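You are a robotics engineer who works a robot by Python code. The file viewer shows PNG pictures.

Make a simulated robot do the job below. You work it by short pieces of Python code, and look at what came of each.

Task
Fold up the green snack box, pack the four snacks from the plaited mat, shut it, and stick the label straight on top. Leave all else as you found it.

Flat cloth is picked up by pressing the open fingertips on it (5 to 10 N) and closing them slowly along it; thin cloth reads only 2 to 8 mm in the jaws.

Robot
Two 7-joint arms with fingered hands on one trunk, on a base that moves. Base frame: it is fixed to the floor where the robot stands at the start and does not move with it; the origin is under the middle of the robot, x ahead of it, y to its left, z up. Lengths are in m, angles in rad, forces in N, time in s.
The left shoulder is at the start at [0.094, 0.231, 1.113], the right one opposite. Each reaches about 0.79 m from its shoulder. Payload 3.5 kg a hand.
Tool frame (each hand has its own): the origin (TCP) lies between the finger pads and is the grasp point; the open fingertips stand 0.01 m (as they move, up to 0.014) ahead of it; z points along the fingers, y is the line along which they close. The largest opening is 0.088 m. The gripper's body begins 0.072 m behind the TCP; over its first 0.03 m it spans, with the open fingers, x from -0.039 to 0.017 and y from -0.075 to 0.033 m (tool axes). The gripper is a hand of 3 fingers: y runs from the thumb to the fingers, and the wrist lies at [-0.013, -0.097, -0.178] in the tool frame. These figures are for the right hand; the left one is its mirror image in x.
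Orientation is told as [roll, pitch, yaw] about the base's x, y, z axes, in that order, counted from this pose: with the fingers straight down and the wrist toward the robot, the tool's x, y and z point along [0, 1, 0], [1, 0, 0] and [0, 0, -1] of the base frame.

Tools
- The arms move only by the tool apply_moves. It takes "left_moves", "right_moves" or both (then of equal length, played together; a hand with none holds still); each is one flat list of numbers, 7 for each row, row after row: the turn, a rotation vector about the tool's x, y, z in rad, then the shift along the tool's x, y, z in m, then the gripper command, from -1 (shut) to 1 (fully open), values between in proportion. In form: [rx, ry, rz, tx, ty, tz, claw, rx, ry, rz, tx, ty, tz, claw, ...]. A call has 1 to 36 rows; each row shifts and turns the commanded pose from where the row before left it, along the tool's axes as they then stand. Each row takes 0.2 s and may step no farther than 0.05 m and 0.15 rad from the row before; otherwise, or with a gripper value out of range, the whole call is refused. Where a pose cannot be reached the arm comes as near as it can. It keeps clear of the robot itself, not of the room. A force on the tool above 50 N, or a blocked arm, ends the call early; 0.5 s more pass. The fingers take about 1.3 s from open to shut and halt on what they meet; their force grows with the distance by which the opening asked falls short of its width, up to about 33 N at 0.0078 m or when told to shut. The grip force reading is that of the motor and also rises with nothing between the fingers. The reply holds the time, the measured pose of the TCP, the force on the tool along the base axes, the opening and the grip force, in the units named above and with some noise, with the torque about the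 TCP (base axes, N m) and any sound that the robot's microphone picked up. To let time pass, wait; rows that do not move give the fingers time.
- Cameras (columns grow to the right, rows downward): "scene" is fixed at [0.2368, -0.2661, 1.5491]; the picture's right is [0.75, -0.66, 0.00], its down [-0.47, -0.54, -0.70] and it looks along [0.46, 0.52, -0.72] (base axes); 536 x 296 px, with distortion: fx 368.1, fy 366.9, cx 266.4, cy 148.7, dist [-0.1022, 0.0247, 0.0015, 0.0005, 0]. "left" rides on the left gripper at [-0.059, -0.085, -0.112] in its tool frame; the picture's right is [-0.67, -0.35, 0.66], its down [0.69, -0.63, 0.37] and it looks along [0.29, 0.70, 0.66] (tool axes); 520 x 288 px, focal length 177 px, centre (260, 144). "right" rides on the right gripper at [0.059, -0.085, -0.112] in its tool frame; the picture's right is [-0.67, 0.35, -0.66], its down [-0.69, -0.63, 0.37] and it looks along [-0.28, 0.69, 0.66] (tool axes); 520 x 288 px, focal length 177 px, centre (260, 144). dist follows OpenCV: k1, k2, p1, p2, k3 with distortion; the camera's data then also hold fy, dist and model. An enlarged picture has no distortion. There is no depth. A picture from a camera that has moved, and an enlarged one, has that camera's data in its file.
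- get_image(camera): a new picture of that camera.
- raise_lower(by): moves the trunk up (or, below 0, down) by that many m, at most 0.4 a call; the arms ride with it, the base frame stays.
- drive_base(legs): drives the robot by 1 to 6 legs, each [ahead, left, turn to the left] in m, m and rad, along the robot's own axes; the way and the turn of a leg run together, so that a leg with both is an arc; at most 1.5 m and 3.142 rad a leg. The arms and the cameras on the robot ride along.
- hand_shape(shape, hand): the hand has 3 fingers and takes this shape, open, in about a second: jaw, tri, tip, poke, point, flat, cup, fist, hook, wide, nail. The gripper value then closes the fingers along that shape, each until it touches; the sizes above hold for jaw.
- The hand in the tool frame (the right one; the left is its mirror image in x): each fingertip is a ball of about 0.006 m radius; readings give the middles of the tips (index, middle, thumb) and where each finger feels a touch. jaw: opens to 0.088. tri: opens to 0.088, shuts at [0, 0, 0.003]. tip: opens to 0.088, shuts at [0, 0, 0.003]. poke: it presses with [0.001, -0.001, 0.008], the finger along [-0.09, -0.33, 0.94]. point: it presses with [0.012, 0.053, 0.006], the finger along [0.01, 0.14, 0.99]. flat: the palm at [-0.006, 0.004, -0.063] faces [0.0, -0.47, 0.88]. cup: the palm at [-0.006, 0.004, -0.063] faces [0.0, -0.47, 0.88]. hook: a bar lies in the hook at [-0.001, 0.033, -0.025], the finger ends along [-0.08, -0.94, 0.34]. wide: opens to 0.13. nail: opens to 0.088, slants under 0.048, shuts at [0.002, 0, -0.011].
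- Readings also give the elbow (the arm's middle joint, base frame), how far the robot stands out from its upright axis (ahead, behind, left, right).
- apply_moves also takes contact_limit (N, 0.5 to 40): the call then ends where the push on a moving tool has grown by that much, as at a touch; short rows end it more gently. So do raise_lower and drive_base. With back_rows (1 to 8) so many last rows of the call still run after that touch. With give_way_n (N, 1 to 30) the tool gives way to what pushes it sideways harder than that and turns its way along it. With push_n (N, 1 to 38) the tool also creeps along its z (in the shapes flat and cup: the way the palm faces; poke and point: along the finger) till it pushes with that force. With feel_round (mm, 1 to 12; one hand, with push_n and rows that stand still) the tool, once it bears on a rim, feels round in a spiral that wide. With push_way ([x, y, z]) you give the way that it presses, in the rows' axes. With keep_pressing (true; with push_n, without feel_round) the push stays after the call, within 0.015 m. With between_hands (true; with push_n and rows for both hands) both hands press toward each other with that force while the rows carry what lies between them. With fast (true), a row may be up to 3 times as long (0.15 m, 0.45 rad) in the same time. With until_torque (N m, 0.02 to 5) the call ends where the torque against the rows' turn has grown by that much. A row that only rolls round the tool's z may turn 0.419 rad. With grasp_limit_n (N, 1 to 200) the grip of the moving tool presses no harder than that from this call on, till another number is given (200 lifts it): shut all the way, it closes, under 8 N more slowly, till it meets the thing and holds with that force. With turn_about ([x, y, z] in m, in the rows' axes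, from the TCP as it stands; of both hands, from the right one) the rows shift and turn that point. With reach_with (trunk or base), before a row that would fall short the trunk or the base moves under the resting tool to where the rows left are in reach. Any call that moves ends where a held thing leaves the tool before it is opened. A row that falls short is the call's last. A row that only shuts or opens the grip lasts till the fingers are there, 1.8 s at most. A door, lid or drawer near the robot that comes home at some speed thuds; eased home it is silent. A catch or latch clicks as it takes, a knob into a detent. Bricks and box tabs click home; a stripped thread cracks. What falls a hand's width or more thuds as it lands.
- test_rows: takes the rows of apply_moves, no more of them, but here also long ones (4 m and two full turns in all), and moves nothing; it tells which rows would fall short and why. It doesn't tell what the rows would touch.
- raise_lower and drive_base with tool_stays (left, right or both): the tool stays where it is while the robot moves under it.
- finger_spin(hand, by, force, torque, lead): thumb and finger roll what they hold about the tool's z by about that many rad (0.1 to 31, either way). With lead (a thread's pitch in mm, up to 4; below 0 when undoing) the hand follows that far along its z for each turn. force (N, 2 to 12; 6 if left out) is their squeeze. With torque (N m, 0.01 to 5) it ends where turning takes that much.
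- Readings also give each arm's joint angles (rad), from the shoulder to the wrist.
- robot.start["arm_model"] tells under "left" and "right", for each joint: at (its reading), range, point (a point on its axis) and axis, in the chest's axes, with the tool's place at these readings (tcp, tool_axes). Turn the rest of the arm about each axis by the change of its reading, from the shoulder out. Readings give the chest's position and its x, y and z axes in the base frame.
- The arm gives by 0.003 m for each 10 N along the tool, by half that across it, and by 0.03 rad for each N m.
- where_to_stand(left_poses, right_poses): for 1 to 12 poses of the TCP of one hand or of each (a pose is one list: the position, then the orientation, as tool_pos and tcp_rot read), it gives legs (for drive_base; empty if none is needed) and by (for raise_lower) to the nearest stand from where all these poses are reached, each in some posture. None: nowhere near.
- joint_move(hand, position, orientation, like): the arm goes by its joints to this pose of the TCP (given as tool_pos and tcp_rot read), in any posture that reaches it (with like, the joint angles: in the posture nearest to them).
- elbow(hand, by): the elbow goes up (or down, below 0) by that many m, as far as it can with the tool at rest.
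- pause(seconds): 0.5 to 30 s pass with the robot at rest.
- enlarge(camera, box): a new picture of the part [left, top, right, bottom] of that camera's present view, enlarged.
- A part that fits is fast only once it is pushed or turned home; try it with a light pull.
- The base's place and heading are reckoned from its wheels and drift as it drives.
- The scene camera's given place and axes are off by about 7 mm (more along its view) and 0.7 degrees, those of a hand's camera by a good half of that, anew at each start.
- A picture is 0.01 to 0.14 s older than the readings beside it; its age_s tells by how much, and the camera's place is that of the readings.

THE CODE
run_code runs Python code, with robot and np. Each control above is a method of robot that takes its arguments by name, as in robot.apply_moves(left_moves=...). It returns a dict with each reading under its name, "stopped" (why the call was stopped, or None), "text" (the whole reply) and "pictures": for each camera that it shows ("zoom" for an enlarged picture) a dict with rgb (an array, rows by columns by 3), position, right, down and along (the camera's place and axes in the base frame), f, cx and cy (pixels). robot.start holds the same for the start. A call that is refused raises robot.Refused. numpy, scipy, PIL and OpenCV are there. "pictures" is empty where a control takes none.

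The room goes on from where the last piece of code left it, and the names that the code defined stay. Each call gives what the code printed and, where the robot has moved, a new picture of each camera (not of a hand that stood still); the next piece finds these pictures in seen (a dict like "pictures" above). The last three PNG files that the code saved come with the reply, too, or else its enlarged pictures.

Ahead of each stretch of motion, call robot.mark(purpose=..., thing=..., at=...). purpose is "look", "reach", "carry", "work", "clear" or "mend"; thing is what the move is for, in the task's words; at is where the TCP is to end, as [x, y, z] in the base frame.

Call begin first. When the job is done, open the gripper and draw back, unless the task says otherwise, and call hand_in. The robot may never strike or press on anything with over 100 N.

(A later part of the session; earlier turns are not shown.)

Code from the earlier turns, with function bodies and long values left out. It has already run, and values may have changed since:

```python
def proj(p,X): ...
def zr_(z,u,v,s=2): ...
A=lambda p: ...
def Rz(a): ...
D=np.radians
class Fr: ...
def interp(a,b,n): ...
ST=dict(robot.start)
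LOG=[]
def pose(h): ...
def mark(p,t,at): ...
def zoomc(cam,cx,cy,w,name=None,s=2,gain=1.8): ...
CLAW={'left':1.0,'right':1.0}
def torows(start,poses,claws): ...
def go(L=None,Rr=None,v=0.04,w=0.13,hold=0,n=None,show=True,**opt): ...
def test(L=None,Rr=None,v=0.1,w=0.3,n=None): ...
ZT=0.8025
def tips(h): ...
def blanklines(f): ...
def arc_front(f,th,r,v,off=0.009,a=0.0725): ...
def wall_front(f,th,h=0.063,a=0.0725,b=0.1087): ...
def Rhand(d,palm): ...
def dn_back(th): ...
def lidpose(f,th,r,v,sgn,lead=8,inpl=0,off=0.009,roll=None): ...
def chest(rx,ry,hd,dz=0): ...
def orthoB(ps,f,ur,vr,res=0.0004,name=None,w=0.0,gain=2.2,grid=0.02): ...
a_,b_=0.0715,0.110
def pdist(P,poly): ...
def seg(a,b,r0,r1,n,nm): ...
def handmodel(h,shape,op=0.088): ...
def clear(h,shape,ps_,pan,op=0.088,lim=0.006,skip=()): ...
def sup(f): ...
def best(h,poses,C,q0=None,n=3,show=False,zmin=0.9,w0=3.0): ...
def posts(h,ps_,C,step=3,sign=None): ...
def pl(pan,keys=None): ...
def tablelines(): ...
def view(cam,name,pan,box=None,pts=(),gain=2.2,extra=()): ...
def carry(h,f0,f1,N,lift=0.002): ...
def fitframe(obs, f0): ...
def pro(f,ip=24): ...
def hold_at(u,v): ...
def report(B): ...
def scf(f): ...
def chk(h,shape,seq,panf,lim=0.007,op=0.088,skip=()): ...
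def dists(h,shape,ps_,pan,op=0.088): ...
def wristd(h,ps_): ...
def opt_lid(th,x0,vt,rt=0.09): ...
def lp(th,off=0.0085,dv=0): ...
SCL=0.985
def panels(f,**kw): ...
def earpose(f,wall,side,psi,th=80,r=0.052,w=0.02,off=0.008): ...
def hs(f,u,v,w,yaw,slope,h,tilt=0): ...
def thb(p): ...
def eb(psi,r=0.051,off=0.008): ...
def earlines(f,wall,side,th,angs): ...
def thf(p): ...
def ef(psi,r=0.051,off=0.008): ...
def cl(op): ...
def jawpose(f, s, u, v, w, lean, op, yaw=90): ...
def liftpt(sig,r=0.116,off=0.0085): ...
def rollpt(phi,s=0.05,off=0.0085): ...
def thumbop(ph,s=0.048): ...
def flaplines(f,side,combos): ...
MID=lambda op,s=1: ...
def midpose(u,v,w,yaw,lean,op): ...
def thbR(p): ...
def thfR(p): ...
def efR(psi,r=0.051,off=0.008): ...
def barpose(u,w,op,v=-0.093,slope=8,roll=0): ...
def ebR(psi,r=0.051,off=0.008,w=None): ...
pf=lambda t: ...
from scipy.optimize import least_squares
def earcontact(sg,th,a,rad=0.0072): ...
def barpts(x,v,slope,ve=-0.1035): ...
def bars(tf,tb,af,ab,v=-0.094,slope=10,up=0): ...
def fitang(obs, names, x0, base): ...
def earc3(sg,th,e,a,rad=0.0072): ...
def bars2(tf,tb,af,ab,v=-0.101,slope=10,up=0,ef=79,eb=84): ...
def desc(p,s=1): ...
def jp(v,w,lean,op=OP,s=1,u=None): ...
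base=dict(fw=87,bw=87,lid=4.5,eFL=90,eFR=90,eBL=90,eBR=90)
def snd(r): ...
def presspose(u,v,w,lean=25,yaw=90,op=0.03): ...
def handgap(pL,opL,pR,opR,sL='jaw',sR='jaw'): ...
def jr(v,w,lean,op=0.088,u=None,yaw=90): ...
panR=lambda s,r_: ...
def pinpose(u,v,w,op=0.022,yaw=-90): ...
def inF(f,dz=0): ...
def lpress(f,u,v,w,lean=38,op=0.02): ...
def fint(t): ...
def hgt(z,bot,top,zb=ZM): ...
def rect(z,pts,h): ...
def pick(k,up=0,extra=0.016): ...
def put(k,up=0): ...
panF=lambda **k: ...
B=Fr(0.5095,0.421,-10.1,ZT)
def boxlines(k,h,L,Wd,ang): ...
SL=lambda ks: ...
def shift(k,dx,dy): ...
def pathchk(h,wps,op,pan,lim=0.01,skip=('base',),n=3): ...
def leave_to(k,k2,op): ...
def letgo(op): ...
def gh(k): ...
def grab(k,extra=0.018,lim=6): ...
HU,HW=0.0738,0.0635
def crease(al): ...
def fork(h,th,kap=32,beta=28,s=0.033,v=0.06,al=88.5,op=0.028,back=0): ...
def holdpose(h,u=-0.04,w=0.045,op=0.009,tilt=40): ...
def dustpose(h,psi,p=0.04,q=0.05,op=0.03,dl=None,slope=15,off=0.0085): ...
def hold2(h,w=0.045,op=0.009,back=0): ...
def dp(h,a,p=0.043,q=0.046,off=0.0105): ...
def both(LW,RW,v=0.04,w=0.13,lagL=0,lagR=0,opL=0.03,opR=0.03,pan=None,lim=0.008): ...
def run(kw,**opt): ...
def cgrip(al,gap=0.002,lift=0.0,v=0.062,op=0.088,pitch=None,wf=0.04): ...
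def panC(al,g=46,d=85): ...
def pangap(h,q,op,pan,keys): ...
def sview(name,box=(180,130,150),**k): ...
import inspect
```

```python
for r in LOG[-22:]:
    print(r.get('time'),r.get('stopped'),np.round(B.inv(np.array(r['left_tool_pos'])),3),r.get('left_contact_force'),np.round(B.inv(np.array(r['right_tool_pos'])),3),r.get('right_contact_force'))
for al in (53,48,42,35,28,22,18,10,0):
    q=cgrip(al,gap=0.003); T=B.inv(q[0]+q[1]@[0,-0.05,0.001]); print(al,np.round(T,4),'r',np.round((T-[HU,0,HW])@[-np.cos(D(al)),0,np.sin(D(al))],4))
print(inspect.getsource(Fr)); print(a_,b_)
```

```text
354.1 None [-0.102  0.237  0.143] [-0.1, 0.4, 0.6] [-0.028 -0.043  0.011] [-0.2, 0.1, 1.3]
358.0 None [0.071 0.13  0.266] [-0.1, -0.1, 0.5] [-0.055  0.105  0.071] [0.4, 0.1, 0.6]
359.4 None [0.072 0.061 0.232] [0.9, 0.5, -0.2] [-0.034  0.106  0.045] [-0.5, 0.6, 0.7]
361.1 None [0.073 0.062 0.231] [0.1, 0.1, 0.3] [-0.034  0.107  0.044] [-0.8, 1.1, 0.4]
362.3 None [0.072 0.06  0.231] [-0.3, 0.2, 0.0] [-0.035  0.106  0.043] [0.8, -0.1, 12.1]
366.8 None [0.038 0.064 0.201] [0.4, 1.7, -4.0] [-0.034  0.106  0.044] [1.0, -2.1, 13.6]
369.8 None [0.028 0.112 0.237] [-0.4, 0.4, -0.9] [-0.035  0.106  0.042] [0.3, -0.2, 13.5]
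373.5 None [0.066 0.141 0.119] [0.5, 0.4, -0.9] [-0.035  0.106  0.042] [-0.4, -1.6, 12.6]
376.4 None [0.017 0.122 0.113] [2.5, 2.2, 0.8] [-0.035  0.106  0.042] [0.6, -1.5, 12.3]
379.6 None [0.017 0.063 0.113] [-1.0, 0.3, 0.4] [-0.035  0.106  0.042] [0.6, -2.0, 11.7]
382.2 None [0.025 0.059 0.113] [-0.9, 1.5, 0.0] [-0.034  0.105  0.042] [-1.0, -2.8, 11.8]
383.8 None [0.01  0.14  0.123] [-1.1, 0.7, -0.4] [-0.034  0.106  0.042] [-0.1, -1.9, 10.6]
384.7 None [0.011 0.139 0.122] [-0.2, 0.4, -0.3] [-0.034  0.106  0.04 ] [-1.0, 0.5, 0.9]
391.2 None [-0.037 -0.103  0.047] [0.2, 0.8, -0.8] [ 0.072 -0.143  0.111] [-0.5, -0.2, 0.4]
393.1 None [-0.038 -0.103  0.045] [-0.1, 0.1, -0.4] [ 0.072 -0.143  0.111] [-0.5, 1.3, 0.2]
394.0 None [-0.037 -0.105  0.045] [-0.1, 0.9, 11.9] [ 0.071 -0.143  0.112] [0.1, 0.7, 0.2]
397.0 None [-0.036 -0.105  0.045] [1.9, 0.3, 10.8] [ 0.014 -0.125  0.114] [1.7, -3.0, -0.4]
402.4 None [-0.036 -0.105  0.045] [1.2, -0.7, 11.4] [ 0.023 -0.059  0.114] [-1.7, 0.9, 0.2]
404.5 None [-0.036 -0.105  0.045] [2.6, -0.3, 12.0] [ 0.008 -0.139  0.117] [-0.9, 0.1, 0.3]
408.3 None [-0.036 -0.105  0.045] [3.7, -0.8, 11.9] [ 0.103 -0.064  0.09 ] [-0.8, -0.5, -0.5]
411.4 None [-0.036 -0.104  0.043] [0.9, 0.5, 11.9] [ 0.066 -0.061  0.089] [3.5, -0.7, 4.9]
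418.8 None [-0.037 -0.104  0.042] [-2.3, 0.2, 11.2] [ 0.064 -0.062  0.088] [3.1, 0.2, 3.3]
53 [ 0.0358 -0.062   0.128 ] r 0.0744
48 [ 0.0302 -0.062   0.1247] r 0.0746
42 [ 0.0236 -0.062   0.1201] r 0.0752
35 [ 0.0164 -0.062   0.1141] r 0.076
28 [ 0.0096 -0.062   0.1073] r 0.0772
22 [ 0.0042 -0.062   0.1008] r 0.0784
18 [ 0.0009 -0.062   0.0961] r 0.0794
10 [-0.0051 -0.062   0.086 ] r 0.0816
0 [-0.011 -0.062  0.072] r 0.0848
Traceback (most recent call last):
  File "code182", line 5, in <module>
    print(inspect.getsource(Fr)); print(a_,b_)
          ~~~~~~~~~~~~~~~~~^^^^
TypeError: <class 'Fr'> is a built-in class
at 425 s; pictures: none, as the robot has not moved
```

```python
def RL(yaw=30,tilt=42):
    R=hold2('left')[1]
    R=B.ori(-90,0,tilt)
    return Rz(D(yaw))@R
print(np.round(B.R.T@RL(0),2)); print(np.round(B.R.T@RL(30),2))
def tuckpose(al,g,s=0.039,v=-0.055,R=None,op=0.009,gap=0.0):
    R=RL() if R is None else R; Rb=B.R.T@R
    th=D(90-al+g); t=np.array([-np.sin(th),0,np.cos(th)]); n=np.array([np.cos(th),0,np.sin(th)])  # n: outer normal
    c=crease(al)
    P,r,nm=handmodel('left','jaw',op); k=[i for i,x in enumerate(nm) if 'tip' in x]
    Q=P[k]@Rb.T; idx=Rb@np.array([-0.005,0.006+op/2,0.003])
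    dn=-(Q@n-r[k]).min()+0.0015+gap
    p=c+n*dn+t*(s-idx@t); p[1]=v-idx[1]
    return (B.p(p),R,cl(op))
for al,g,gap in ((42,46,0.012),(42,46,0),(39,65,0),(36,85,0),(33,100,0),(28,101,0),(23,101,0),(19,100,0)):
    q=tuckpose(al,g,gap=gap); pan=panC(al,g); qr=cgrip(al,gap=0.003)
    th=D(90-al+g); tip=crease(al)+0.059*np.array([-np.sin(th),0,np.cos(th)])
    print(al,g,np.round(B.inv(q[0]),4),'tucktip',np.round(tip,4),'wd %.3f'%wristd('left',q),handgap(q,0.009,qr,0.088),'|',clear('left','jaw',q,pan,0.009,lim=0.012))
print(np.round(B.inv(hold2('left',op=0.034,back=0.065)[0]),3))
```

```text
[[ 0.74  0.    0.67]
 [ 0.   -1.    0.  ]
 [ 0.67  0.   -0.74]]
[[ 0.64  0.5   0.58]
 [ 0.37 -0.87  0.33]
 [ 0.67  0.   -0.74]]
42 46 [-0.0713 -0.0451  0.1773] tucktip [-0.0861  0.      0.1504] wd 0.282 midtip-thumbtip 90 | 
42 46 [-0.0705 -0.0451  0.1653] tucktip [-0.0861  0.      0.1504] wd 0.288 midtip-thumbtip 83 | idxtip-tuck:0 thumbtip-tuck:4 midtip-tuck:9 idx-tuck:10
39 65 [-0.0742 -0.0451  0.1448] tucktip [-0.0849  0.      0.1232] wd 0.295 midtip-thumbtip 75 | idxtip-tuck:0 midtip-tuck:5 thumbtip-tuck:7 idx-tuck:10
36 85 [-0.0721 -0.0451  0.1253] tucktip [-0.0749  0.      0.0989] wd 0.307 midtip-thumbtip 66 | midtip-tuck:0 idxtip-tuck:1 mid-tuck:8 idx-tuck:9 thumbtip-tuck:9
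33 100 [-0.0709 -0.0451  0.1122] tucktip [-0.0633  0.      0.0833] wd 0.315 midtip-thumbtip 61 | midtip-tuck:0 idxtip-tuck:5 mid-tuck:6 idx-tuck:11
28 101 [-0.0747 -0.0451  0.0997] tucktip [-0.0635  0.      0.0709] wd 0.319 midtip-thumbtip 60 | midtip-tuck:0 mid-tuck:5 idxtip-tuck:6 idx-tuck:11
23 101 [-0.0778 -0.0451  0.0872] tucktip [-0.0637  0.      0.0589] wd 0.325 midtip-thumbtip 59 | midtip-tuck:0 mid-tuck:5 idxtip-tuck:7 mid-lid:11 idx-tuck:11
19 100 [-0.0799 -0.0451  0.0772] tucktip [-0.064   0.      0.0495] wd 0.330 midtip-thumbtip 58 | midtip-tuck:0 idxtip-front:2 mid-tuck:4 idxtip-tuck:8 thumbtip-front:9 mid-lid:10 idx-tuck:11
[-0.077 -0.105  0.093]
at 425 s; pictures: none, as the robot has not moved
```

```python
print([ (j['range']) for j in robot.start['arm_model']['left']['joints']] if 'joints' in robot.start['arm_model']['left'] else robot.start['arm_model']['left'])
def LWp(yaw):
    R=RL(yaw)
    w0=hold2('left',op=0.034,w=0.043); w1=hold2('left',op=0.034,back=0.06)
    w2=(B.p(-0.105,-0.085,0.15),RL(yaw*0.6),cl(0.02))
    w3=(B.p(-0.092,-0.055,0.195),R,cl(0.009))
    return [w0,w1,w2,w3,tuckpose(42,46,R=R,gap=0.015)]+[tuckpose(al,g,R=R) for al,g in((39,65),(33,100),(19,100))]
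for yaw in (0,15,30):
    print(yaw); test(LWp(yaw))
```

```text
{'at': [2.14012, 0.44488, 1.70047, 2.2986, 0.84544, 2.32024, 0.04189], 'range': [[-1.15192, 2.96706], [-0.40143, 2.56563], [-2.56563, 2.56563], [0.03491, 2.51327], [-2.86234, 2.86234], [-2.86234, 2.86234], [-3.00197, 3.00197]], 'point': [[0.0361, 0.1718, 0.0008], [0.0527, 0.2301, 0.0302], [0.1278, 0.2283, 0.0804], [0.3017, 0.2527, 0.2006], [0.2645, 0.3403, 0.1887], [0.1495, 0.487, 0.1334], [0.1911, 0.487, 0.0974]], 'axis': [[0.0012, -0.955, -0.2965], [-0.5417, -0.2499, 0.8026], [-0.8316, 0.0201, -0.555], [-0.553, -0.1227, 0.8241], [0.5916, -0.7543, 0.2847], [-0.4019, -0.8656, 0.2986], [-0.7566, -0.001, 0.6539]], 'slides': [False, False, False, False, False, False, False], 'tcp': [0.2816, 0.4745, -0.0201], 'tool_axes': [[-0.0003, 1.0, 0.0012], [0.9776, 0.0, 0.2107], [0.2107, 0.0012, -0.9776]]}
0
every row is in reach
left fingertips at the last pose, as now bent (base frame): [[0.424, 0.384, 0.872], [0.433, 0.382, 0.88], [0.43, 0.4, 0.875]]
15
every row is in reach
left fingertips at the last pose, as now bent (base frame): [[0.423, 0.384, 0.872], [0.432, 0.384, 0.88], [0.425, 0.401, 0.875]]
30
every row is in reach
left fingertips at the last pose, as now bent (base frame): [[0.423, 0.383, 0.872], [0.432, 0.386, 0.88], [0.42, 0.4, 0.874]]
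at 428 s; pictures: scene
```

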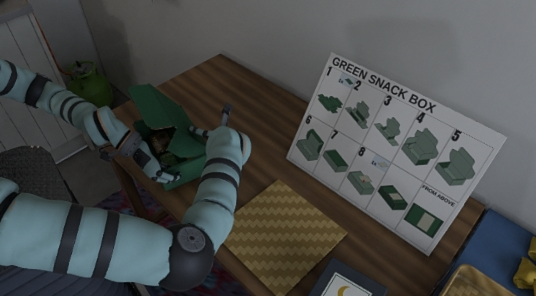

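```python
R25=RL(25)
pL=pose('left')
w0=(pL[0],pL[1],cl(0.034)); 
LP=[]; 
w1=hold2('left',op=0.034,back=0.058)
w2=(B.p(-0.102,-0.085,0.145),RL(14),cl(0.022))
w3=(B.p(-0.092,-0.058,0.192),R25,cl(0.009))
w4=tuckpose(45,46,R=R25,gap=0.014)
def lin(a,b,n):
    return [(p,R,a[2]+(b[2]-a[2])*(i+1)/n) for i,(p,R) in enumerate(interp(a[:2],b[:2],n))]
LP=[w0]*3+lin(w0,w1,3)+lin(w1,w2,3)+lin(w2,w3,3)+lin(w3,w4,2)
als=[53]*10+[51.5,49,47,45]
RP=[(pose('right')+(1.0,))]*10+[cgrip(a,gap=0.003) for a in als[10:]]
for q,qr,al in zip(LP,RP,als):
    print(al,np.round(B.inv(q[0]),3),handgap(q,(q[2]+1)*.044,qr,0.088),clear('left','jaw',q,panC(al+2),(q[2]+1)*.044,lim=0.012))
def rows2(LP,RP):
    kw={}
    if LP is not None: kw['left_moves']=torows(pose('left'),[q[:2] for q in LP],[q[2] for q in LP])
    if RP is not None: kw['right_moves']=torows(pose('right'),[q[:2] for q in RP],[q[2] for q in RP])
    print(robot.test_rows(**kw)['text'].split('\n')[0]); return kw
kw=rows2(LP,RP); print(CLAW)
```

```text
53 [-0.037 -0.104  0.042] mid-cuff 94 thumb-front:3 idxtip-outerR:10 midtip-outerR:10
53 [-0.037 -0.104  0.042] mid-cuff 94 thumb-front:3 idxtip-outerR:10 midtip-outerR:10
53 [-0.037 -0.104  0.042] mid-cuff 94 thumb-front:3 idxtip-outerR:10 midtip-outerR:10
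53 [-0.049 -0.104  0.057] mid-cuff 95 thumb-front:6 thumbtip-front:7 idxtip-outerR:11 midtip-outerR:11
53 [-0.061 -0.105  0.073] mid-cuff 98 thumbtip-front:9 idxtip-outerR:12
53 [-0.073 -0.105  0.088] midtip-cuff 100 
53 [-0.083 -0.098  0.107] midtip-cuff 105 
53 [-0.092 -0.092  0.126] midtip-thumbtip 112 
53 [-0.102 -0.085  0.145] midtip-thumbtip 119 
53 [-0.099 -0.076  0.161] midtip-thumbtip 116 
51.5 [-0.095 -0.067  0.176] midtip-thumbtip 116 midtip-tuck:9
49 [-0.092 -0.058  0.192] midtip-thumbtip 118 
47 [-0.078 -0.051  0.189] midtip-thumbtip 105 idxtip-tuck:7 thumbtip-tuck:11
45 [-0.065 -0.045  0.187] midtip-thumbtip 92 idxtip-tuck:9
every row is in reach
{'left': -0.9772727272727273, 'right': 1.0}
at 430 s; pictures: scene
```

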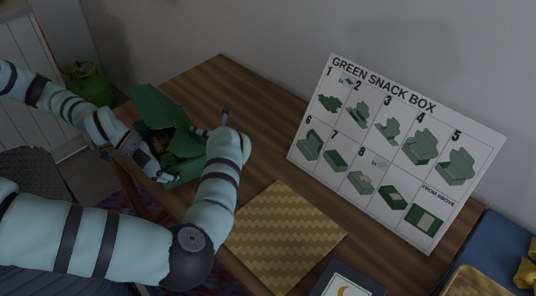

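```python
w2=(B.p(-0.107,-0.085,0.147),RL(14),cl(0.022))
w3=(B.p(-0.096,-0.058,0.196),R25,cl(0.009))
LP=[w0]*3+lin(w0,w1,3)+lin(w1,w2,3)+lin(w2,w3,3)+lin(w3,w4,2)
kw=rows2(LP,RP)
mark('reach','lid tuck of the snack box',w4[0])
r=run(kw)
for h in ('left','right'): print(h,np.round(B.inv(pose(h)[0]),4),np.round(B.inv(tips(h)),4))
z=view('scene','s.png',panC(45),box=(200,140,170),gain=1.6)
z=view('left','l.png',panC(45),gain=2)
z=view('right','r.png',panC(45),gain=1.5)
```

```text
every row is in reach
t=436.2 stopped=None
 left p=[0.4406 0.3875 0.9872] rpy=[ 41.6   0.3 -74.7] F=[-0.3, -1.4, 0.5] M=[-0.02, -0.01, 0.0] op=0.0087 g=0.1 q=[ 0.54  0.24 -0.83  2.34  0.68 -1.98  0.28]
 right p=[0.5583 0.3491 0.8854] rpy=[66.6 49.7 -8.5] F=[0.3, -0.3, -0.1] M=[0.01, 0.04, 0.05] op=0.0827 g=0.1 q=[ 0.87  0.76 -1.07  1.52  1.79 -0.74  1.71]
  right_touch: [None, None, [-0.0045, -0.0558, 0.0048]]
  left joints allow a turn about the tool's z of: [5.236, -1.396]
  right joints allow a turn about the tool's z of: [1.396, -1.92]
left [-0.062  -0.0451  0.1847] [[-0.0586 -0.0549  0.1786]
 [-0.0497 -0.0507  0.1889]
 [-0.0651 -0.0344  0.1836]]
right [ 0.0607 -0.0622  0.0829] [[ 0.0952 -0.0562  0.0484]
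 [ 0.0852 -0.0618  0.0379]
 [ 0.0276 -0.0627  0.1202]]
at 436 s; pictures: scene, right, left, s.png, l.png, r.png
```

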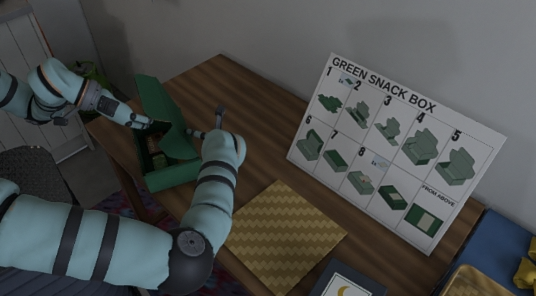

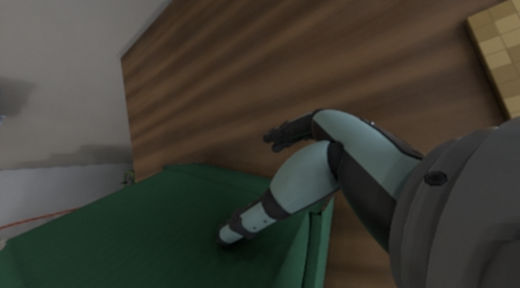

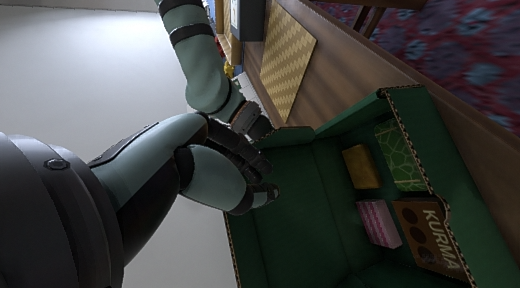

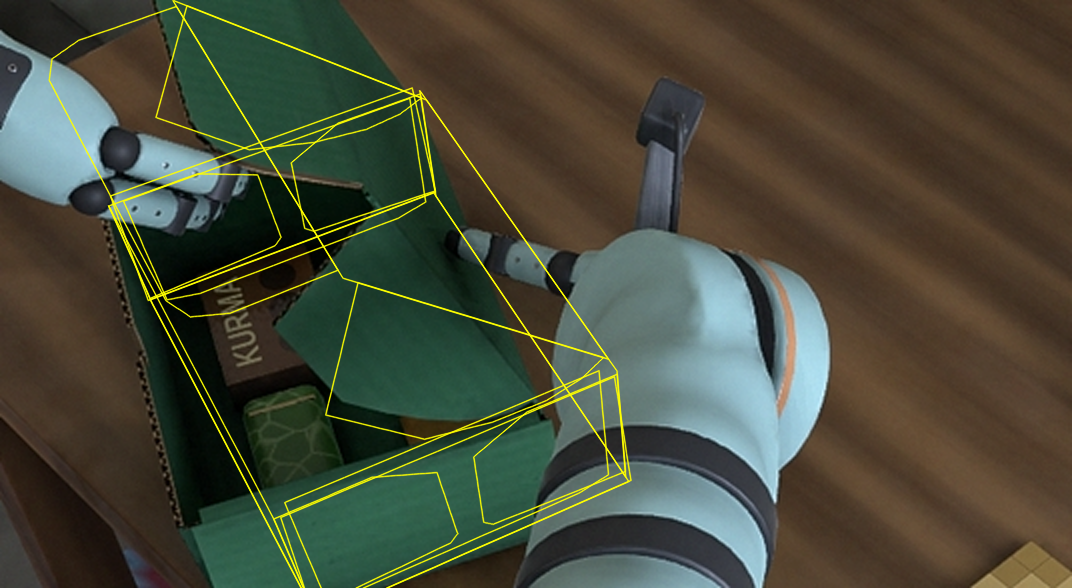

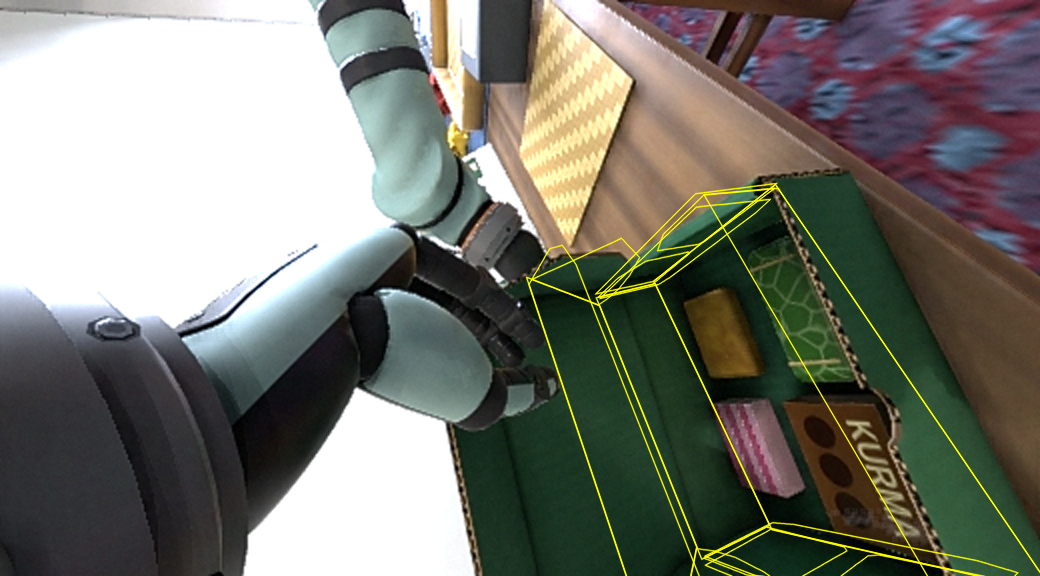

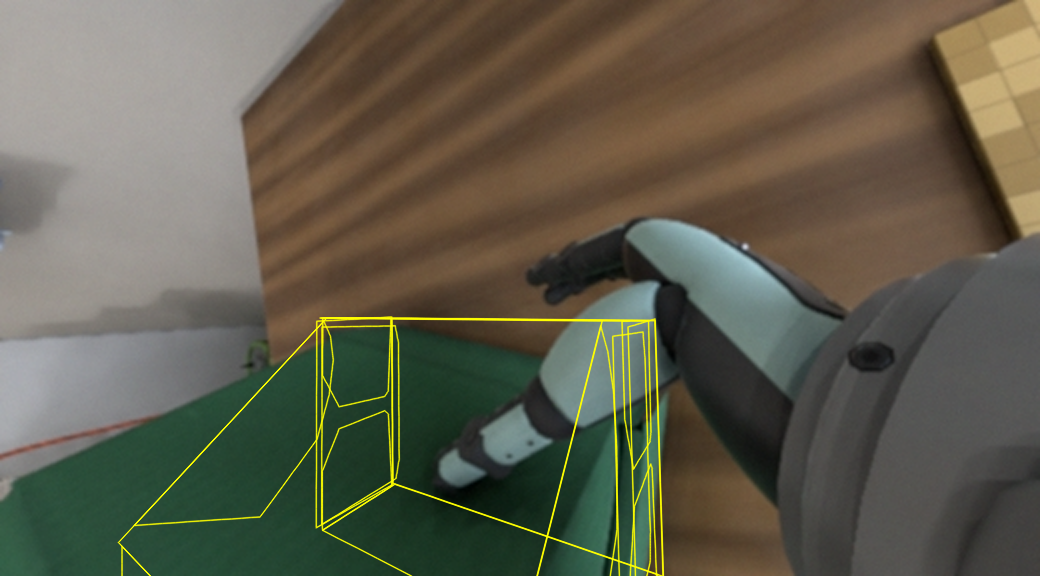

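```python
zs=zoomc('scene',185,135,230,'s.png',gain=2.0)
zl=zoomc('left',360,180,380,'l.png',gain=2.6)
zr=zoomc('right',190,200,380,'r.png',gain=2.2)
```

```text
at 436 s; pictures: s.png, l.png, r.png
```

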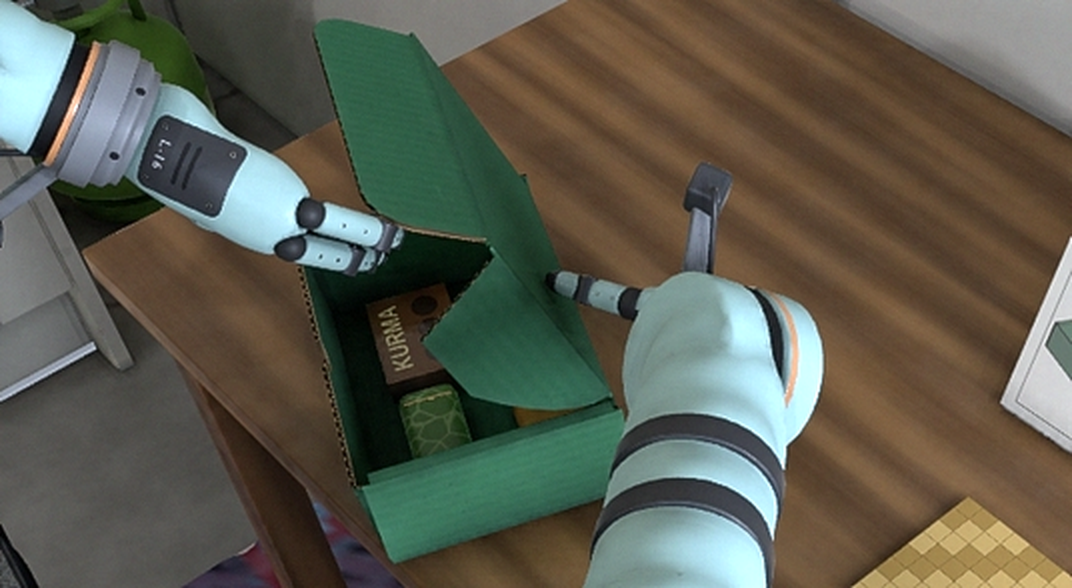

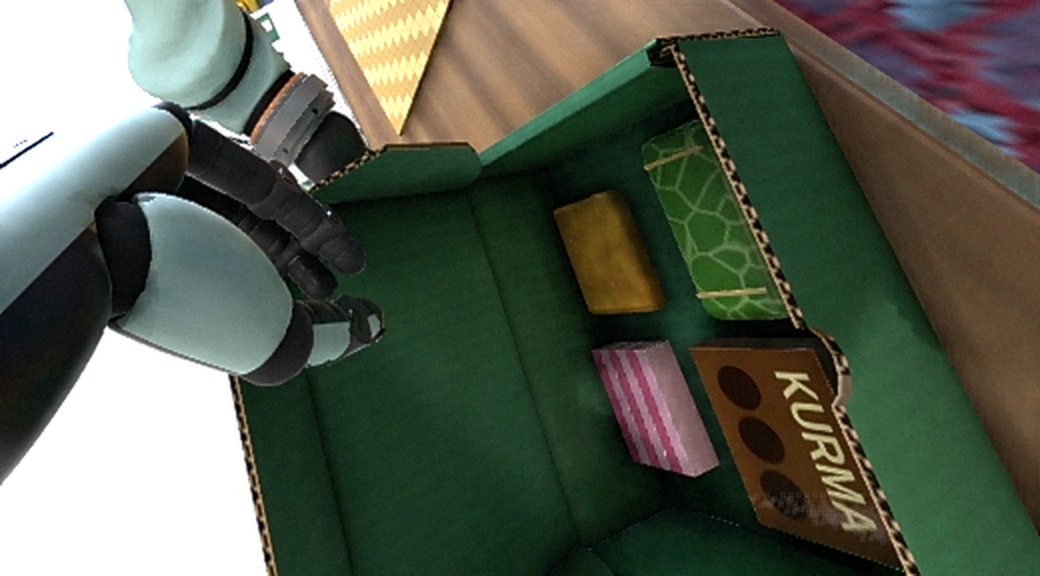

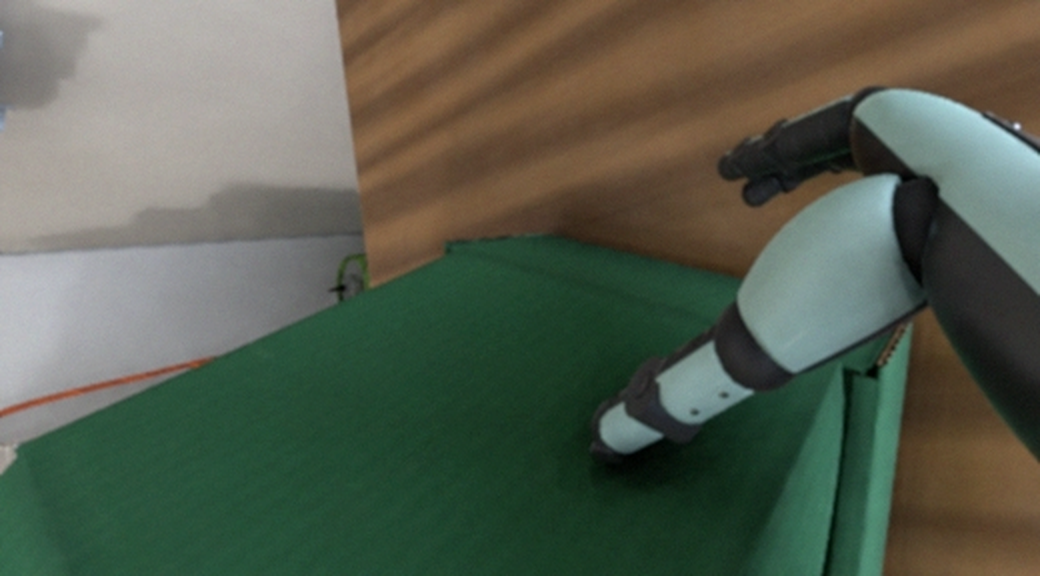

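```python
zsA=A(zs)
Bold=B
Bl=fitframe([(zl,(660,42),(-0.0745,-0.1054,0.0615)),(zl,(779,33),(-0.073,-0.1054,0.0)),(zl,(820,366),(-0.0745,0,0.0615))],B)
Br=fitframe([(zr,(447,243),(0.075,0.1054,0.0635)),(zr,(560,235),(0.073,0.1054,0.0)),(zr,(877,374),(0.075,-0.1054,0.0635))],B)
Bs=fitframe([(zsA,(393,562),(-0.0729,-0.1083,-0.004)),(zsA,(363,490),(-0.0714,-0.1098,0.0635)),(zsA,(620,410),(0.0714,-0.1098,0.0635)),(zsA,(525,176),(0.075,0.105,0.0595))],B)
def onv(z,uv,f,v):
    o,d=zr_(z,*uv); o=f.inv(o); d=f.R.T@d; return o+d*(v-o[1])/d[1]
fs=scf(Bs)
for nm,uv,v in (('crease R',(492,246),-0.0975),('crease L',(413,34),0.0975),('tuck tip L',(318,28),0.08),('tuck tip R',(366,200),-0.074),('hinge R',(612,398),-0.1),('hingeL',(525,176),0.105)):
    p=onv(zsA,uv,fs,v); print(nm,np.round(p,4),np.degrees(np.arctan2(p[2]-HW,HU-p[0])),np.hypot(p[2]-HW,HU-p[0]))
print(np.round(Bl.inv(tips('right')),4),np.round(Bl.inv(tips('left')),4))
```

```text
fit [  0.4938   0.4315 -17.4162] [ 0.2 -2.6 -0.9  0.3  0.7  2.3]
fit [  0.4837   0.4251 -19.4036] [-0.4  4.5 -0.8 -8.   1.2  3.5]
fit [  0.4933   0.4287 -16.9558] [ 1.1 -1.1 -1.7 -1.3 -2.8 -3.2  3.5  5.6]
crease R [ 0.0251 -0.0975  0.1945] 69.60206338318412 0.13981604904020611
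crease L [0.0301 0.0975 0.1961] 71.75650868879679 0.1396131557522527
tuck tip L [-0.0195  0.08    0.2257] 60.08706916262096 0.18710488668836528
tuck tip R [-0.0256 -0.074   0.2246] 58.32462170684773 0.18934682532424466
hinge R [ 0.0688 -0.1     0.0642] 7.662196848814498 0.005018841401725309
hingeL [0.0759 0.105  0.0686] 112.03985004913824 0.005522938657305302
[[ 0.1197 -0.049   0.0484]
 [ 0.1105 -0.0558  0.0379]
 [ 0.0535 -0.0641  0.1202]] [[-0.033  -0.0673  0.1786]
 [-0.0248 -0.062   0.1889]
 [-0.0421 -0.0477  0.1836]]
at 436 s; pictures: none, as the robot has not moved
```

```python
def mdl(x):
    f=Fr(x[0],x[1],x[2],ZT); bw,fw,al,g=x[3:7]; LL=x[9]
    H=np.array([0.0714+0.065*np.cos(D(bw)),0,0.0635]); Fw=np.array([-0.0714-0.063*np.cos(D(fw)),0,0.0615])
    c=H+LL*np.array([-np.cos(D(al)),0,np.sin(D(al))]); th=D(90-al+g); t=c+0.059*np.array([-np.sin(th),0,np.cos(th)])
    return f,H,Fw,c,t
e_=np.array([0,1.,0])
def pxres(z,P,uv): return ((proj(z,P)[0]+.5)*2-.5-np.array(uv))/(2*z['f'])*np.linalg.norm(P-z['position'])
def lnres(z,P,Q,uv):
    o,d=zr_(z,*uv); n=np.cross(Q-P,d); n/=np.linalg.norm(n); return np.array([(P-o)@n])
def res(x):
    f,H,Fw,c,t=mdl(x); so=np.array([x[7],x[8],-0.004]); R=[]
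    S=lambda p:f.p(np.array(p))+so
    R+=[pxres(zl,f.p(Fw-0.1054*e_),(660,42)),pxres(zl,f.p(-0.0725,-0.1054,0),(779,33)),pxres(zl,f.p(Fw),(820,366))]
    for P,uvs in ((Fw,[(905,570)]),(H,[(470,192),(575,540)]),(c,[(312,385),(352,570)]),(t,[(236,380),(272,572)]),(np.array([-0.0725,0,0]),[(1038,520)])):
        for uv in uvs: R.append(lnres(zl,f.p(P-0.1*e_),f.p(P+0.1*e_),uv))
    R+=[pxres(zr,f.p(H+0.1054*e_),(447,243)),pxres(zr,f.p(0.0725,0.1054,0),(560,235)),pxres(zr,f.p(H-0.1054*e_),(877,374)),pxres(zr,f.p(c+0.0975*e_),(17,446))]
    R+=[pxres(zsA,S((-0.0725,-0.1083,0)),(393,562)),pxres(zsA,S((-0.0714,-0.1098,0.0675)),(363,490)),pxres(zsA,S(H+0.1054*e_),(525,176)),pxres(zsA,S(H-0.1054*e_),(614,402)),pxres(zsA,S(c-0.0975*e_),(492,246)),pxres(zsA,S(c+0.0975*e_),(413,34))]
    for uv in((325,70),(355,175)): R.append(lnres(zsA,S(t-0.1*e_),S(t+0.1*e_),uv))
    T=f.inv(tips('right')[2]); R.append(np.array([(T-H)@[np.sin(D(x[5])),0,np.cos(D(x[5]))]-0.0078])*2)
    R.append(np.array([x[7],x[8]])*0.3)
    return np.concatenate(R)
s=least_squares(res,[0.493,0.43,-17.3,90,88,70,40,0,0,0.136],x_scale=[.01,.01,2,3,3,3,3,.01,.01,.01])
print(np.round(s.x,4)); print(np.round(s.fun*1000,1)); f,H,Fw,c,t=mdl(s.x); print(H,Fw,c,t)
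xfit=s.x
```

```text
[  0.4917   0.4283 -18.7505  93.0419  88.3304  70.1411  37.0643   0.006
   0.002    0.1334]
[  3.7  -1.8   1.8  -4.1  -3.6  -6.4   1.3  -2.7   2.5   1.4   3.    0.5
   1.5  -0.   -1.6  -0.6 -10.4  -5.8  -3.1  -1.8  -4.5  -0.8  -2.   -4.3
   0.2  -5.6  -0.4   3.8  -0.1   1.5  -1.3   3.5   0.4   5.4  -1.5  -1.8
   0.3   1.8   0.6]
[0.068  0.     0.0635] [-0.0732  0.      0.0615] [0.0226 0.     0.189 ] [-0.0268  0.      0.2212]
at 436 s; pictures: none, as the robot has not moved
```

```python
B=Fr(0.4923,0.4298,-18.1,ZT); HU=0.0698; base['bw']=91.5
def panC(al,g=46,d=85): return panF(lid=180-base['bw']-al,tuck=g,dL=d,dR=d)
R20=RL(20)
print(np.round(B.inv(pose('left')[0]),3),np.round(B.inv(pose('right')[0]),3))
z=view('scene','s.png',panC(70,38),box=(185,135,230),gain=1.6)
z=view('left','l.png',panC(70,38),box=(360,180,380),gain=2)
for al,g,gap in ((70,38,0.012),(70,38,0),(60,46,0),(50,56,0),(42,68,0),(36,86,0),(32,104,0),(28,105,0),(23,105,0),(19.5,103,0)):
    q=tuckpose(al,g,s=0.037,R=R20,gap=gap); pan=panC(al,g); qr=cgrip(al,gap=0.0)
    th=D(90-al+g); tip=crease(al)+0.059*np.array([-np.sin(th),0,np.cos(th)])
    print(al,g,np.round(B.inv(q[0]),4),'tucktip',np.round(tip,4),'wd %.3f %.3f'%(wristd('left',q),wristd('right',qr)),handgap(q,0.009,qr,0.088),'|',clear('left','jaw',q,pan,0.009,lim=0.008),'|',clear('right','jaw',qr,pan,0.088,lim=0.006))
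```

```text
[-0.036 -0.056  0.185] [ 0.088 -0.056  0.083]
70 38 [ 0.0005 -0.0445  0.2334] tucktip [-0.0267  0.      0.2226] wd 0.293 0.457 idxtip-thumbtip 92 |  | thumbtip-lid:2 midtip-back:4
70 38 [-0.0058 -0.0445  0.2233] tucktip [-0.0267  0.      0.2226] wd 0.289 0.457 idxtip-thumbtip 86 | idxtip-tuck:1 thumbtip-tuck:1 thumb-tuck:5 idx-tuck:6 | thumbtip-lid:2 midtip-back:4
60 46 [-0.0342 -0.0445  0.2036] tucktip [-0.0554  0.      0.1956] wd 0.269 0.447 idxtip-thumbtip 85 | idxtip-tuck:0 thumbtip-tuck:3 | thumbtip-lid:1 midtip-back:4
50 56 [-0.0572 -0.0445  0.1773] tucktip [-0.0763  0.      0.1615] wd 0.259 0.437 midtip-thumbtip 80 | idxtip-tuck:-0 thumbtip-tuck:4 | thumbtip-lid:1 midtip-back:4
42 68 [-0.07   -0.0445  0.151 ] tucktip [-0.0843  0.      0.1286] wd 0.262 0.428 midtip-thumbtip 74 | idxtip-tuck:-0 midtip-tuck:4 thumbtip-tuck:5 | thumbtip-lid:1 midtip-back:4
36 86 [-0.0732 -0.0445  0.1268] tucktip [-0.0782  0.      0.0982] wd 0.273 0.421 midtip-thumbtip 65 | midtip-tuck:-1 idxtip-tuck:1 thumbtip-tuck:6 | thumbtip-lid:1 midtip-back:4
32 104 [-0.0727 -0.0445  0.1104] tucktip [-0.0638  0.      0.0795] wd 0.284 0.417 midtip-thumbtip 59 | midtip-tuck:-1 idxtip-tuck:5 mid-tuck:6 | thumbtip-lid:1 midtip-back:4
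28 105 [-0.0756 -0.0445  0.1003] tucktip [-0.0636  0.      0.0699] wd 0.288 0.414 midtip-thumbtip 58 | midtip-tuck:-1 mid-tuck:6 idxtip-tuck:6 | thumbtip-lid:1 midtip-back:4
23 105 [-0.0787 -0.0445  0.0879] tucktip [-0.0636  0.      0.0582] wd 0.295 0.410 midtip-thumbtip 57 | midtip-tuck:-1 mid-tuck:5 idxtip-tuck:7 | thumbtip-lid:1 midtip-back:4
19.5 103 [-0.0811 -0.0445  0.0796] tucktip [-0.0651  0.      0.0503] wd 0.299 0.407 midtip-thumbtip 58 | midtip-tuck:-1 mid-tuck:5 idxtip-front:6 idxtip-tuck:8 | thumbtip-lid:1 midtip-back:4
at 436 s; pictures: s.png, l.png
```

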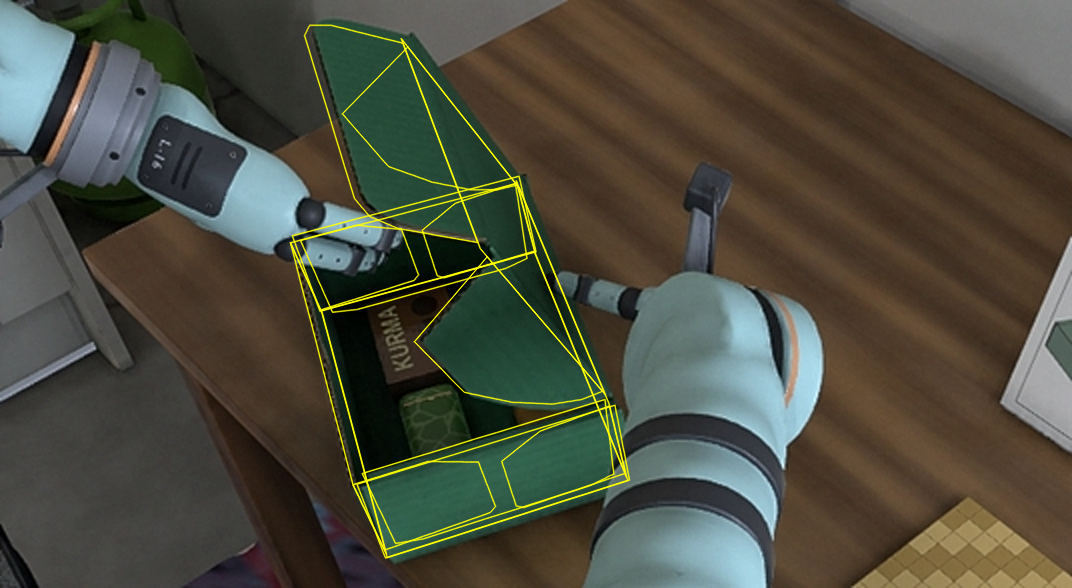

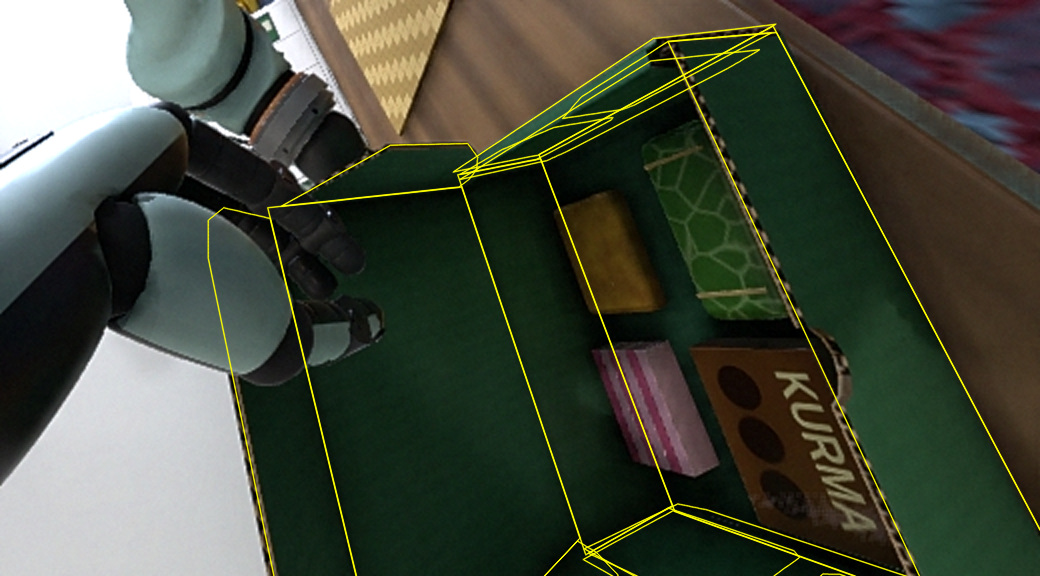

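```python
o9=cl(0.009)
TP=lambda al,g,gap=0.0,s=0.036: tuckpose(al,g,s=s,R=R20,gap=gap)
p0=pose('left')+(o9,)
a1=(B.p(-0.053,-0.052,0.208),interp(p0[:2],(p0[0],R20),3)[1][1],o9); a2=(B.p(-0.046,-0.047,0.236),R20,o9); a3=(B.p(-0.018,-0.045,0.241),R20,o9)
LP=lin(p0,a1,2)+lin(a1,a2,1)+[a3,TP(70,38,0.006),TP(70,38,0)]
AG=[(70,38)]*len(LP)
for al in (67.5,64.5,61,57.5,54,50.5,47,44,42):
    g=np.interp(al,[42,50,60,70],[66,56,46,38]); LP.append(TP(al,g)); AG.append((al,g))
pr=pose('right')+(1.0,)
RP=[pr]*8+lin(pr,cgrip(47,gap=0.0,lift=0.003),5)+[cgrip(44,gap=0,lift=0.002),cgrip(42,gap=0,lift=0.001)]
print(len(LP),len(RP))
for q,qr,(al,g) in zip(LP,RP,AG):
    pan=panC(al,g); print(al,np.round(B.inv(q[0]),3),clear('left','jaw',q,pan,0.009,lim=0.012),'|',clear('right','jaw',qr,pan,0.088,lim=0.006))
kw=rows2(LP,RP)
```

```text
15 15
70 [-0.045 -0.054  0.196] mid-tuck:3 midtip-tuck:6 | thumbtip-lid:-1
70 [-0.053 -0.052  0.208] midtip-tuck:8 mid-tuck:8 | thumbtip-lid:-1
70 [-0.046 -0.047  0.236] idxtip-tuck:10 midtip-tuck:10 | thumbtip-lid:-1
70 [-0.018 -0.045  0.241] idxtip-tuck:9 thumbtip-tuck:10 | thumbtip-lid:-1
70 [-0.002 -0.045  0.228] idxtip-tuck:7 thumbtip-tuck:7 thumb-tuck:10 idx-tuck:12 | thumbtip-lid:-1
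70 [-0.005 -0.045  0.223] idxtip-tuck:1 thumbtip-tuck:1 thumb-tuck:5 idx-tuck:6 | thumbtip-lid:-1
67.5 [-0.012 -0.045  0.218] idxtip-tuck:1 thumbtip-tuck:2 idx-tuck:6 thumb-tuck:6 | thumbtip-lid:2
64.5 [-0.021 -0.045  0.213] idxtip-tuck:0 thumbtip-tuck:2 idx-tuck:7 thumb-tuck:9 | thumbtip-lid:5
61 [-0.031 -0.045  0.206] idxtip-tuck:0 thumbtip-tuck:3 idx-tuck:8 thumb-tuck:11 | thumbtip-lid:4
57.5 [-0.04  -0.045  0.197] idxtip-tuck:0 thumbtip-tuck:3 idx-tuck:9 midtip-tuck:11 | thumbtip-lid:3
54 [-0.048 -0.045  0.188] idxtip-tuck:0 thumbtip-tuck:3 idx-tuck:9 midtip-tuck:10 | thumbtip-lid:3
50.5 [-0.055 -0.045  0.179] idxtip-tuck:-0 thumbtip-tuck:4 midtip-tuck:8 idx-tuck:10 | thumbtip-lid:3
47 [-0.062 -0.045  0.168] idxtip-tuck:-0 thumbtip-tuck:4 midtip-tuck:7 idx-tuck:10 | midtip-back:4 thumbtip-lid:4
44 [-0.067 -0.045  0.159] idxtip-tuck:-0 thumbtip-tuck:4 midtip-tuck:5 idx-tuck:10 | thumbtip-lid:3 midtip-back:4
42 [-0.069 -0.045  0.153] idxtip-tuck:-0 midtip-tuck:4 thumbtip-tuck:4 idx-tuck:10 | thumbtip-lid:2 midtip-back:4
every row is in reach
at 436 s; pictures: scene
```

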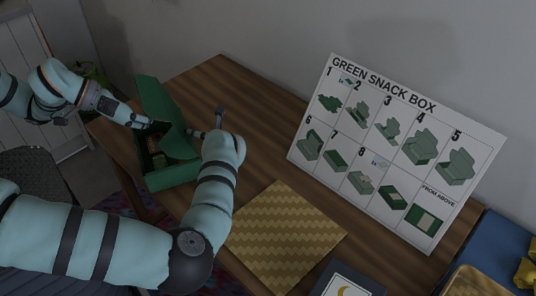

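```python
a0=(B.p(-0.052,-0.054,0.192),LP[0][1],o9); a1=(B.p(-0.061,-0.051,0.214),LP[1][1],o9); a2=(B.p(-0.050,-0.047,0.240),R20,o9); a3=(B.p(-0.02,-0.045,0.244),R20,o9)
LP[:4]=[a0,a1,a2,a3]
kw=rows2(LP,RP)
mark('work','lid of the snack box: lower it by its tuck',LP[-1][0])
r=run(kw)
for h in ('left','right'): print(h,np.round(B.inv(pose(h)[0]),4),np.round(B.inv(tips(h)),4))
z=view('scene','s.png',panC(42,66),box=(185,145,170),gain=1.8)
z=view('left','l.png',panC(42,66),box=(360,180,380),gain=2.2)
z=view('right','r.png',panC(42,66),box=(230,200,380),gain=1.8)
```

```text
every row is in reach
t=439.7 stopped=None
 left p=[0.41   0.4102 0.9528] rpy=[ 42.   -0.1 -88.2] F=[-2.5, -0.5, 2.3] M=[-0.04, 0.0, -0.01] op=0.0104 g=0.1 q=[ 0.36  0.41 -0.8   2.44  0.7  -1.64 -0.08]
 right p=[0.525  0.3544 0.8874] rpy=[ 66.5  48.  -16.4] F=[-1.2, -0.3, -0.1] M=[-0.05, 0.0, -0.02] op=0.0819 g=0.1 q=[ 0.81  0.84 -1.12  1.77  1.27 -0.62  2.24]
  left_touch: [[-0.0091, 0.0112, 0.0096], None, None]
  left joints allow a turn about the tool's z of: [4.363, -1.047]
  right joints allow a turn about the tool's z of: [1.571, -2.618]
left [-0.0721 -0.0442  0.1503] [[-0.0697 -0.055   0.1447]
 [-0.0606 -0.051   0.1547]
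 [-0.0743 -0.0333  0.1491]]
right [ 0.0545 -0.0615  0.0849] [[ 0.09   -0.0554  0.0515]
 [ 0.0804 -0.061   0.0406]
 [ 0.0204 -0.0621  0.1212]]
at 440 s; pictures: scene, right, left, s.png, l.png, r.png
```

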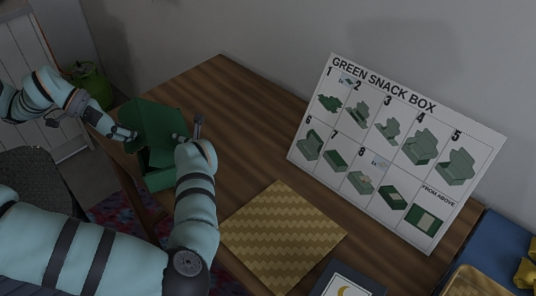

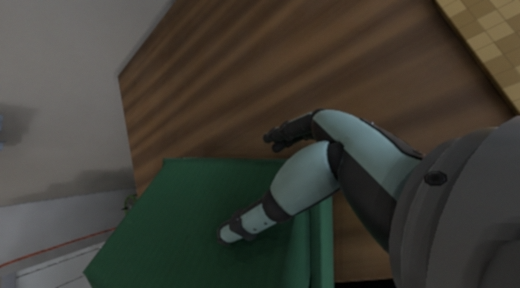

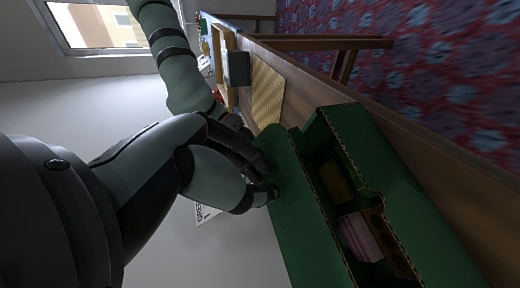

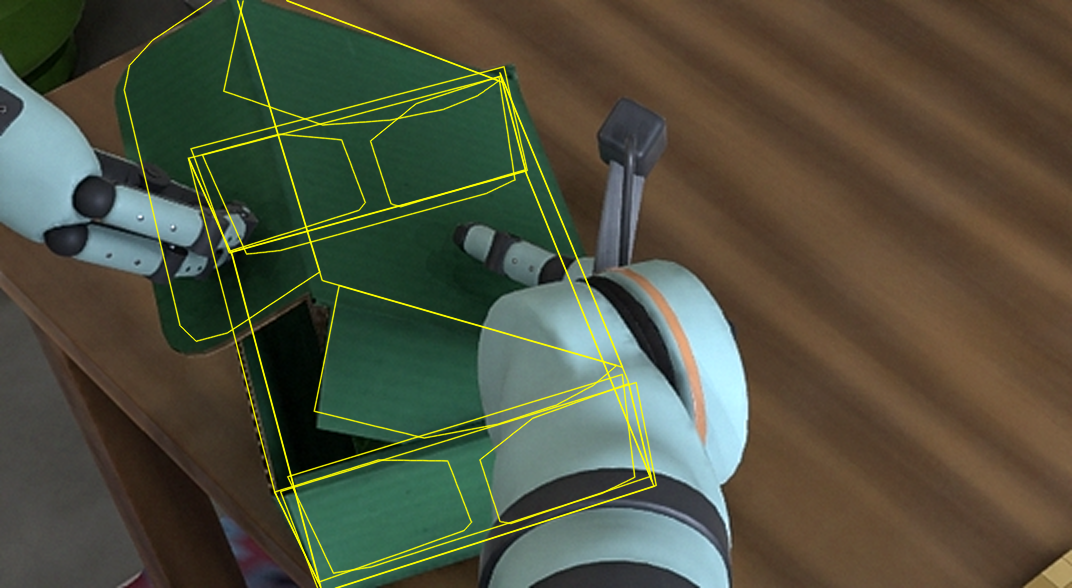

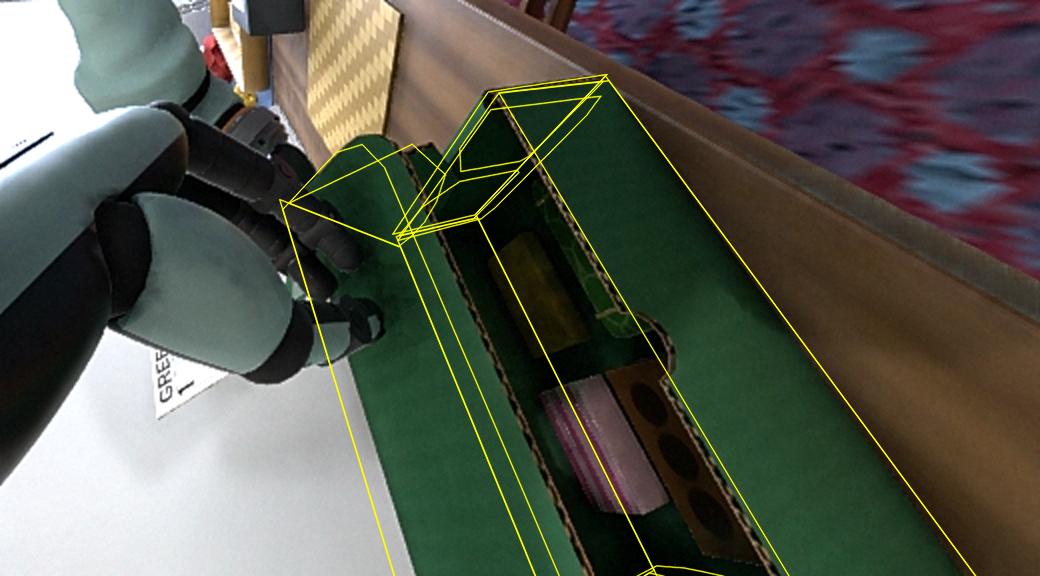

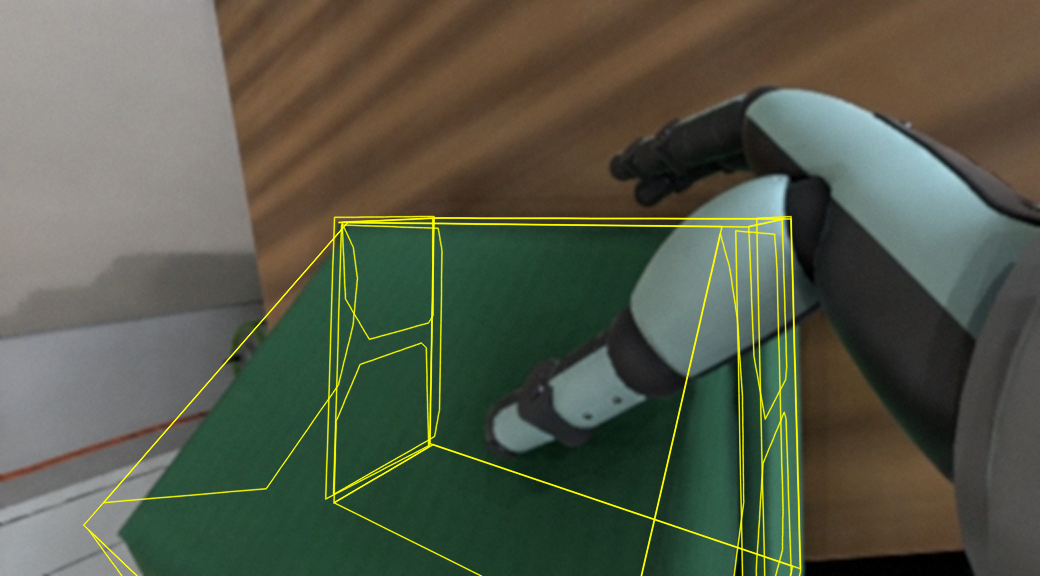

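```python
zs=zoomc('scene',165,150,110,'s.png',gain=2.4); zsA=A(zs)
zl=zoomc('left',330,190,300,'l.png',gain=3.0)
zr=zoomc('right',200,220,300,'r.png',gain=2.2)
```

```text
at 440 s; pictures: s.png, l.png, r.png
```

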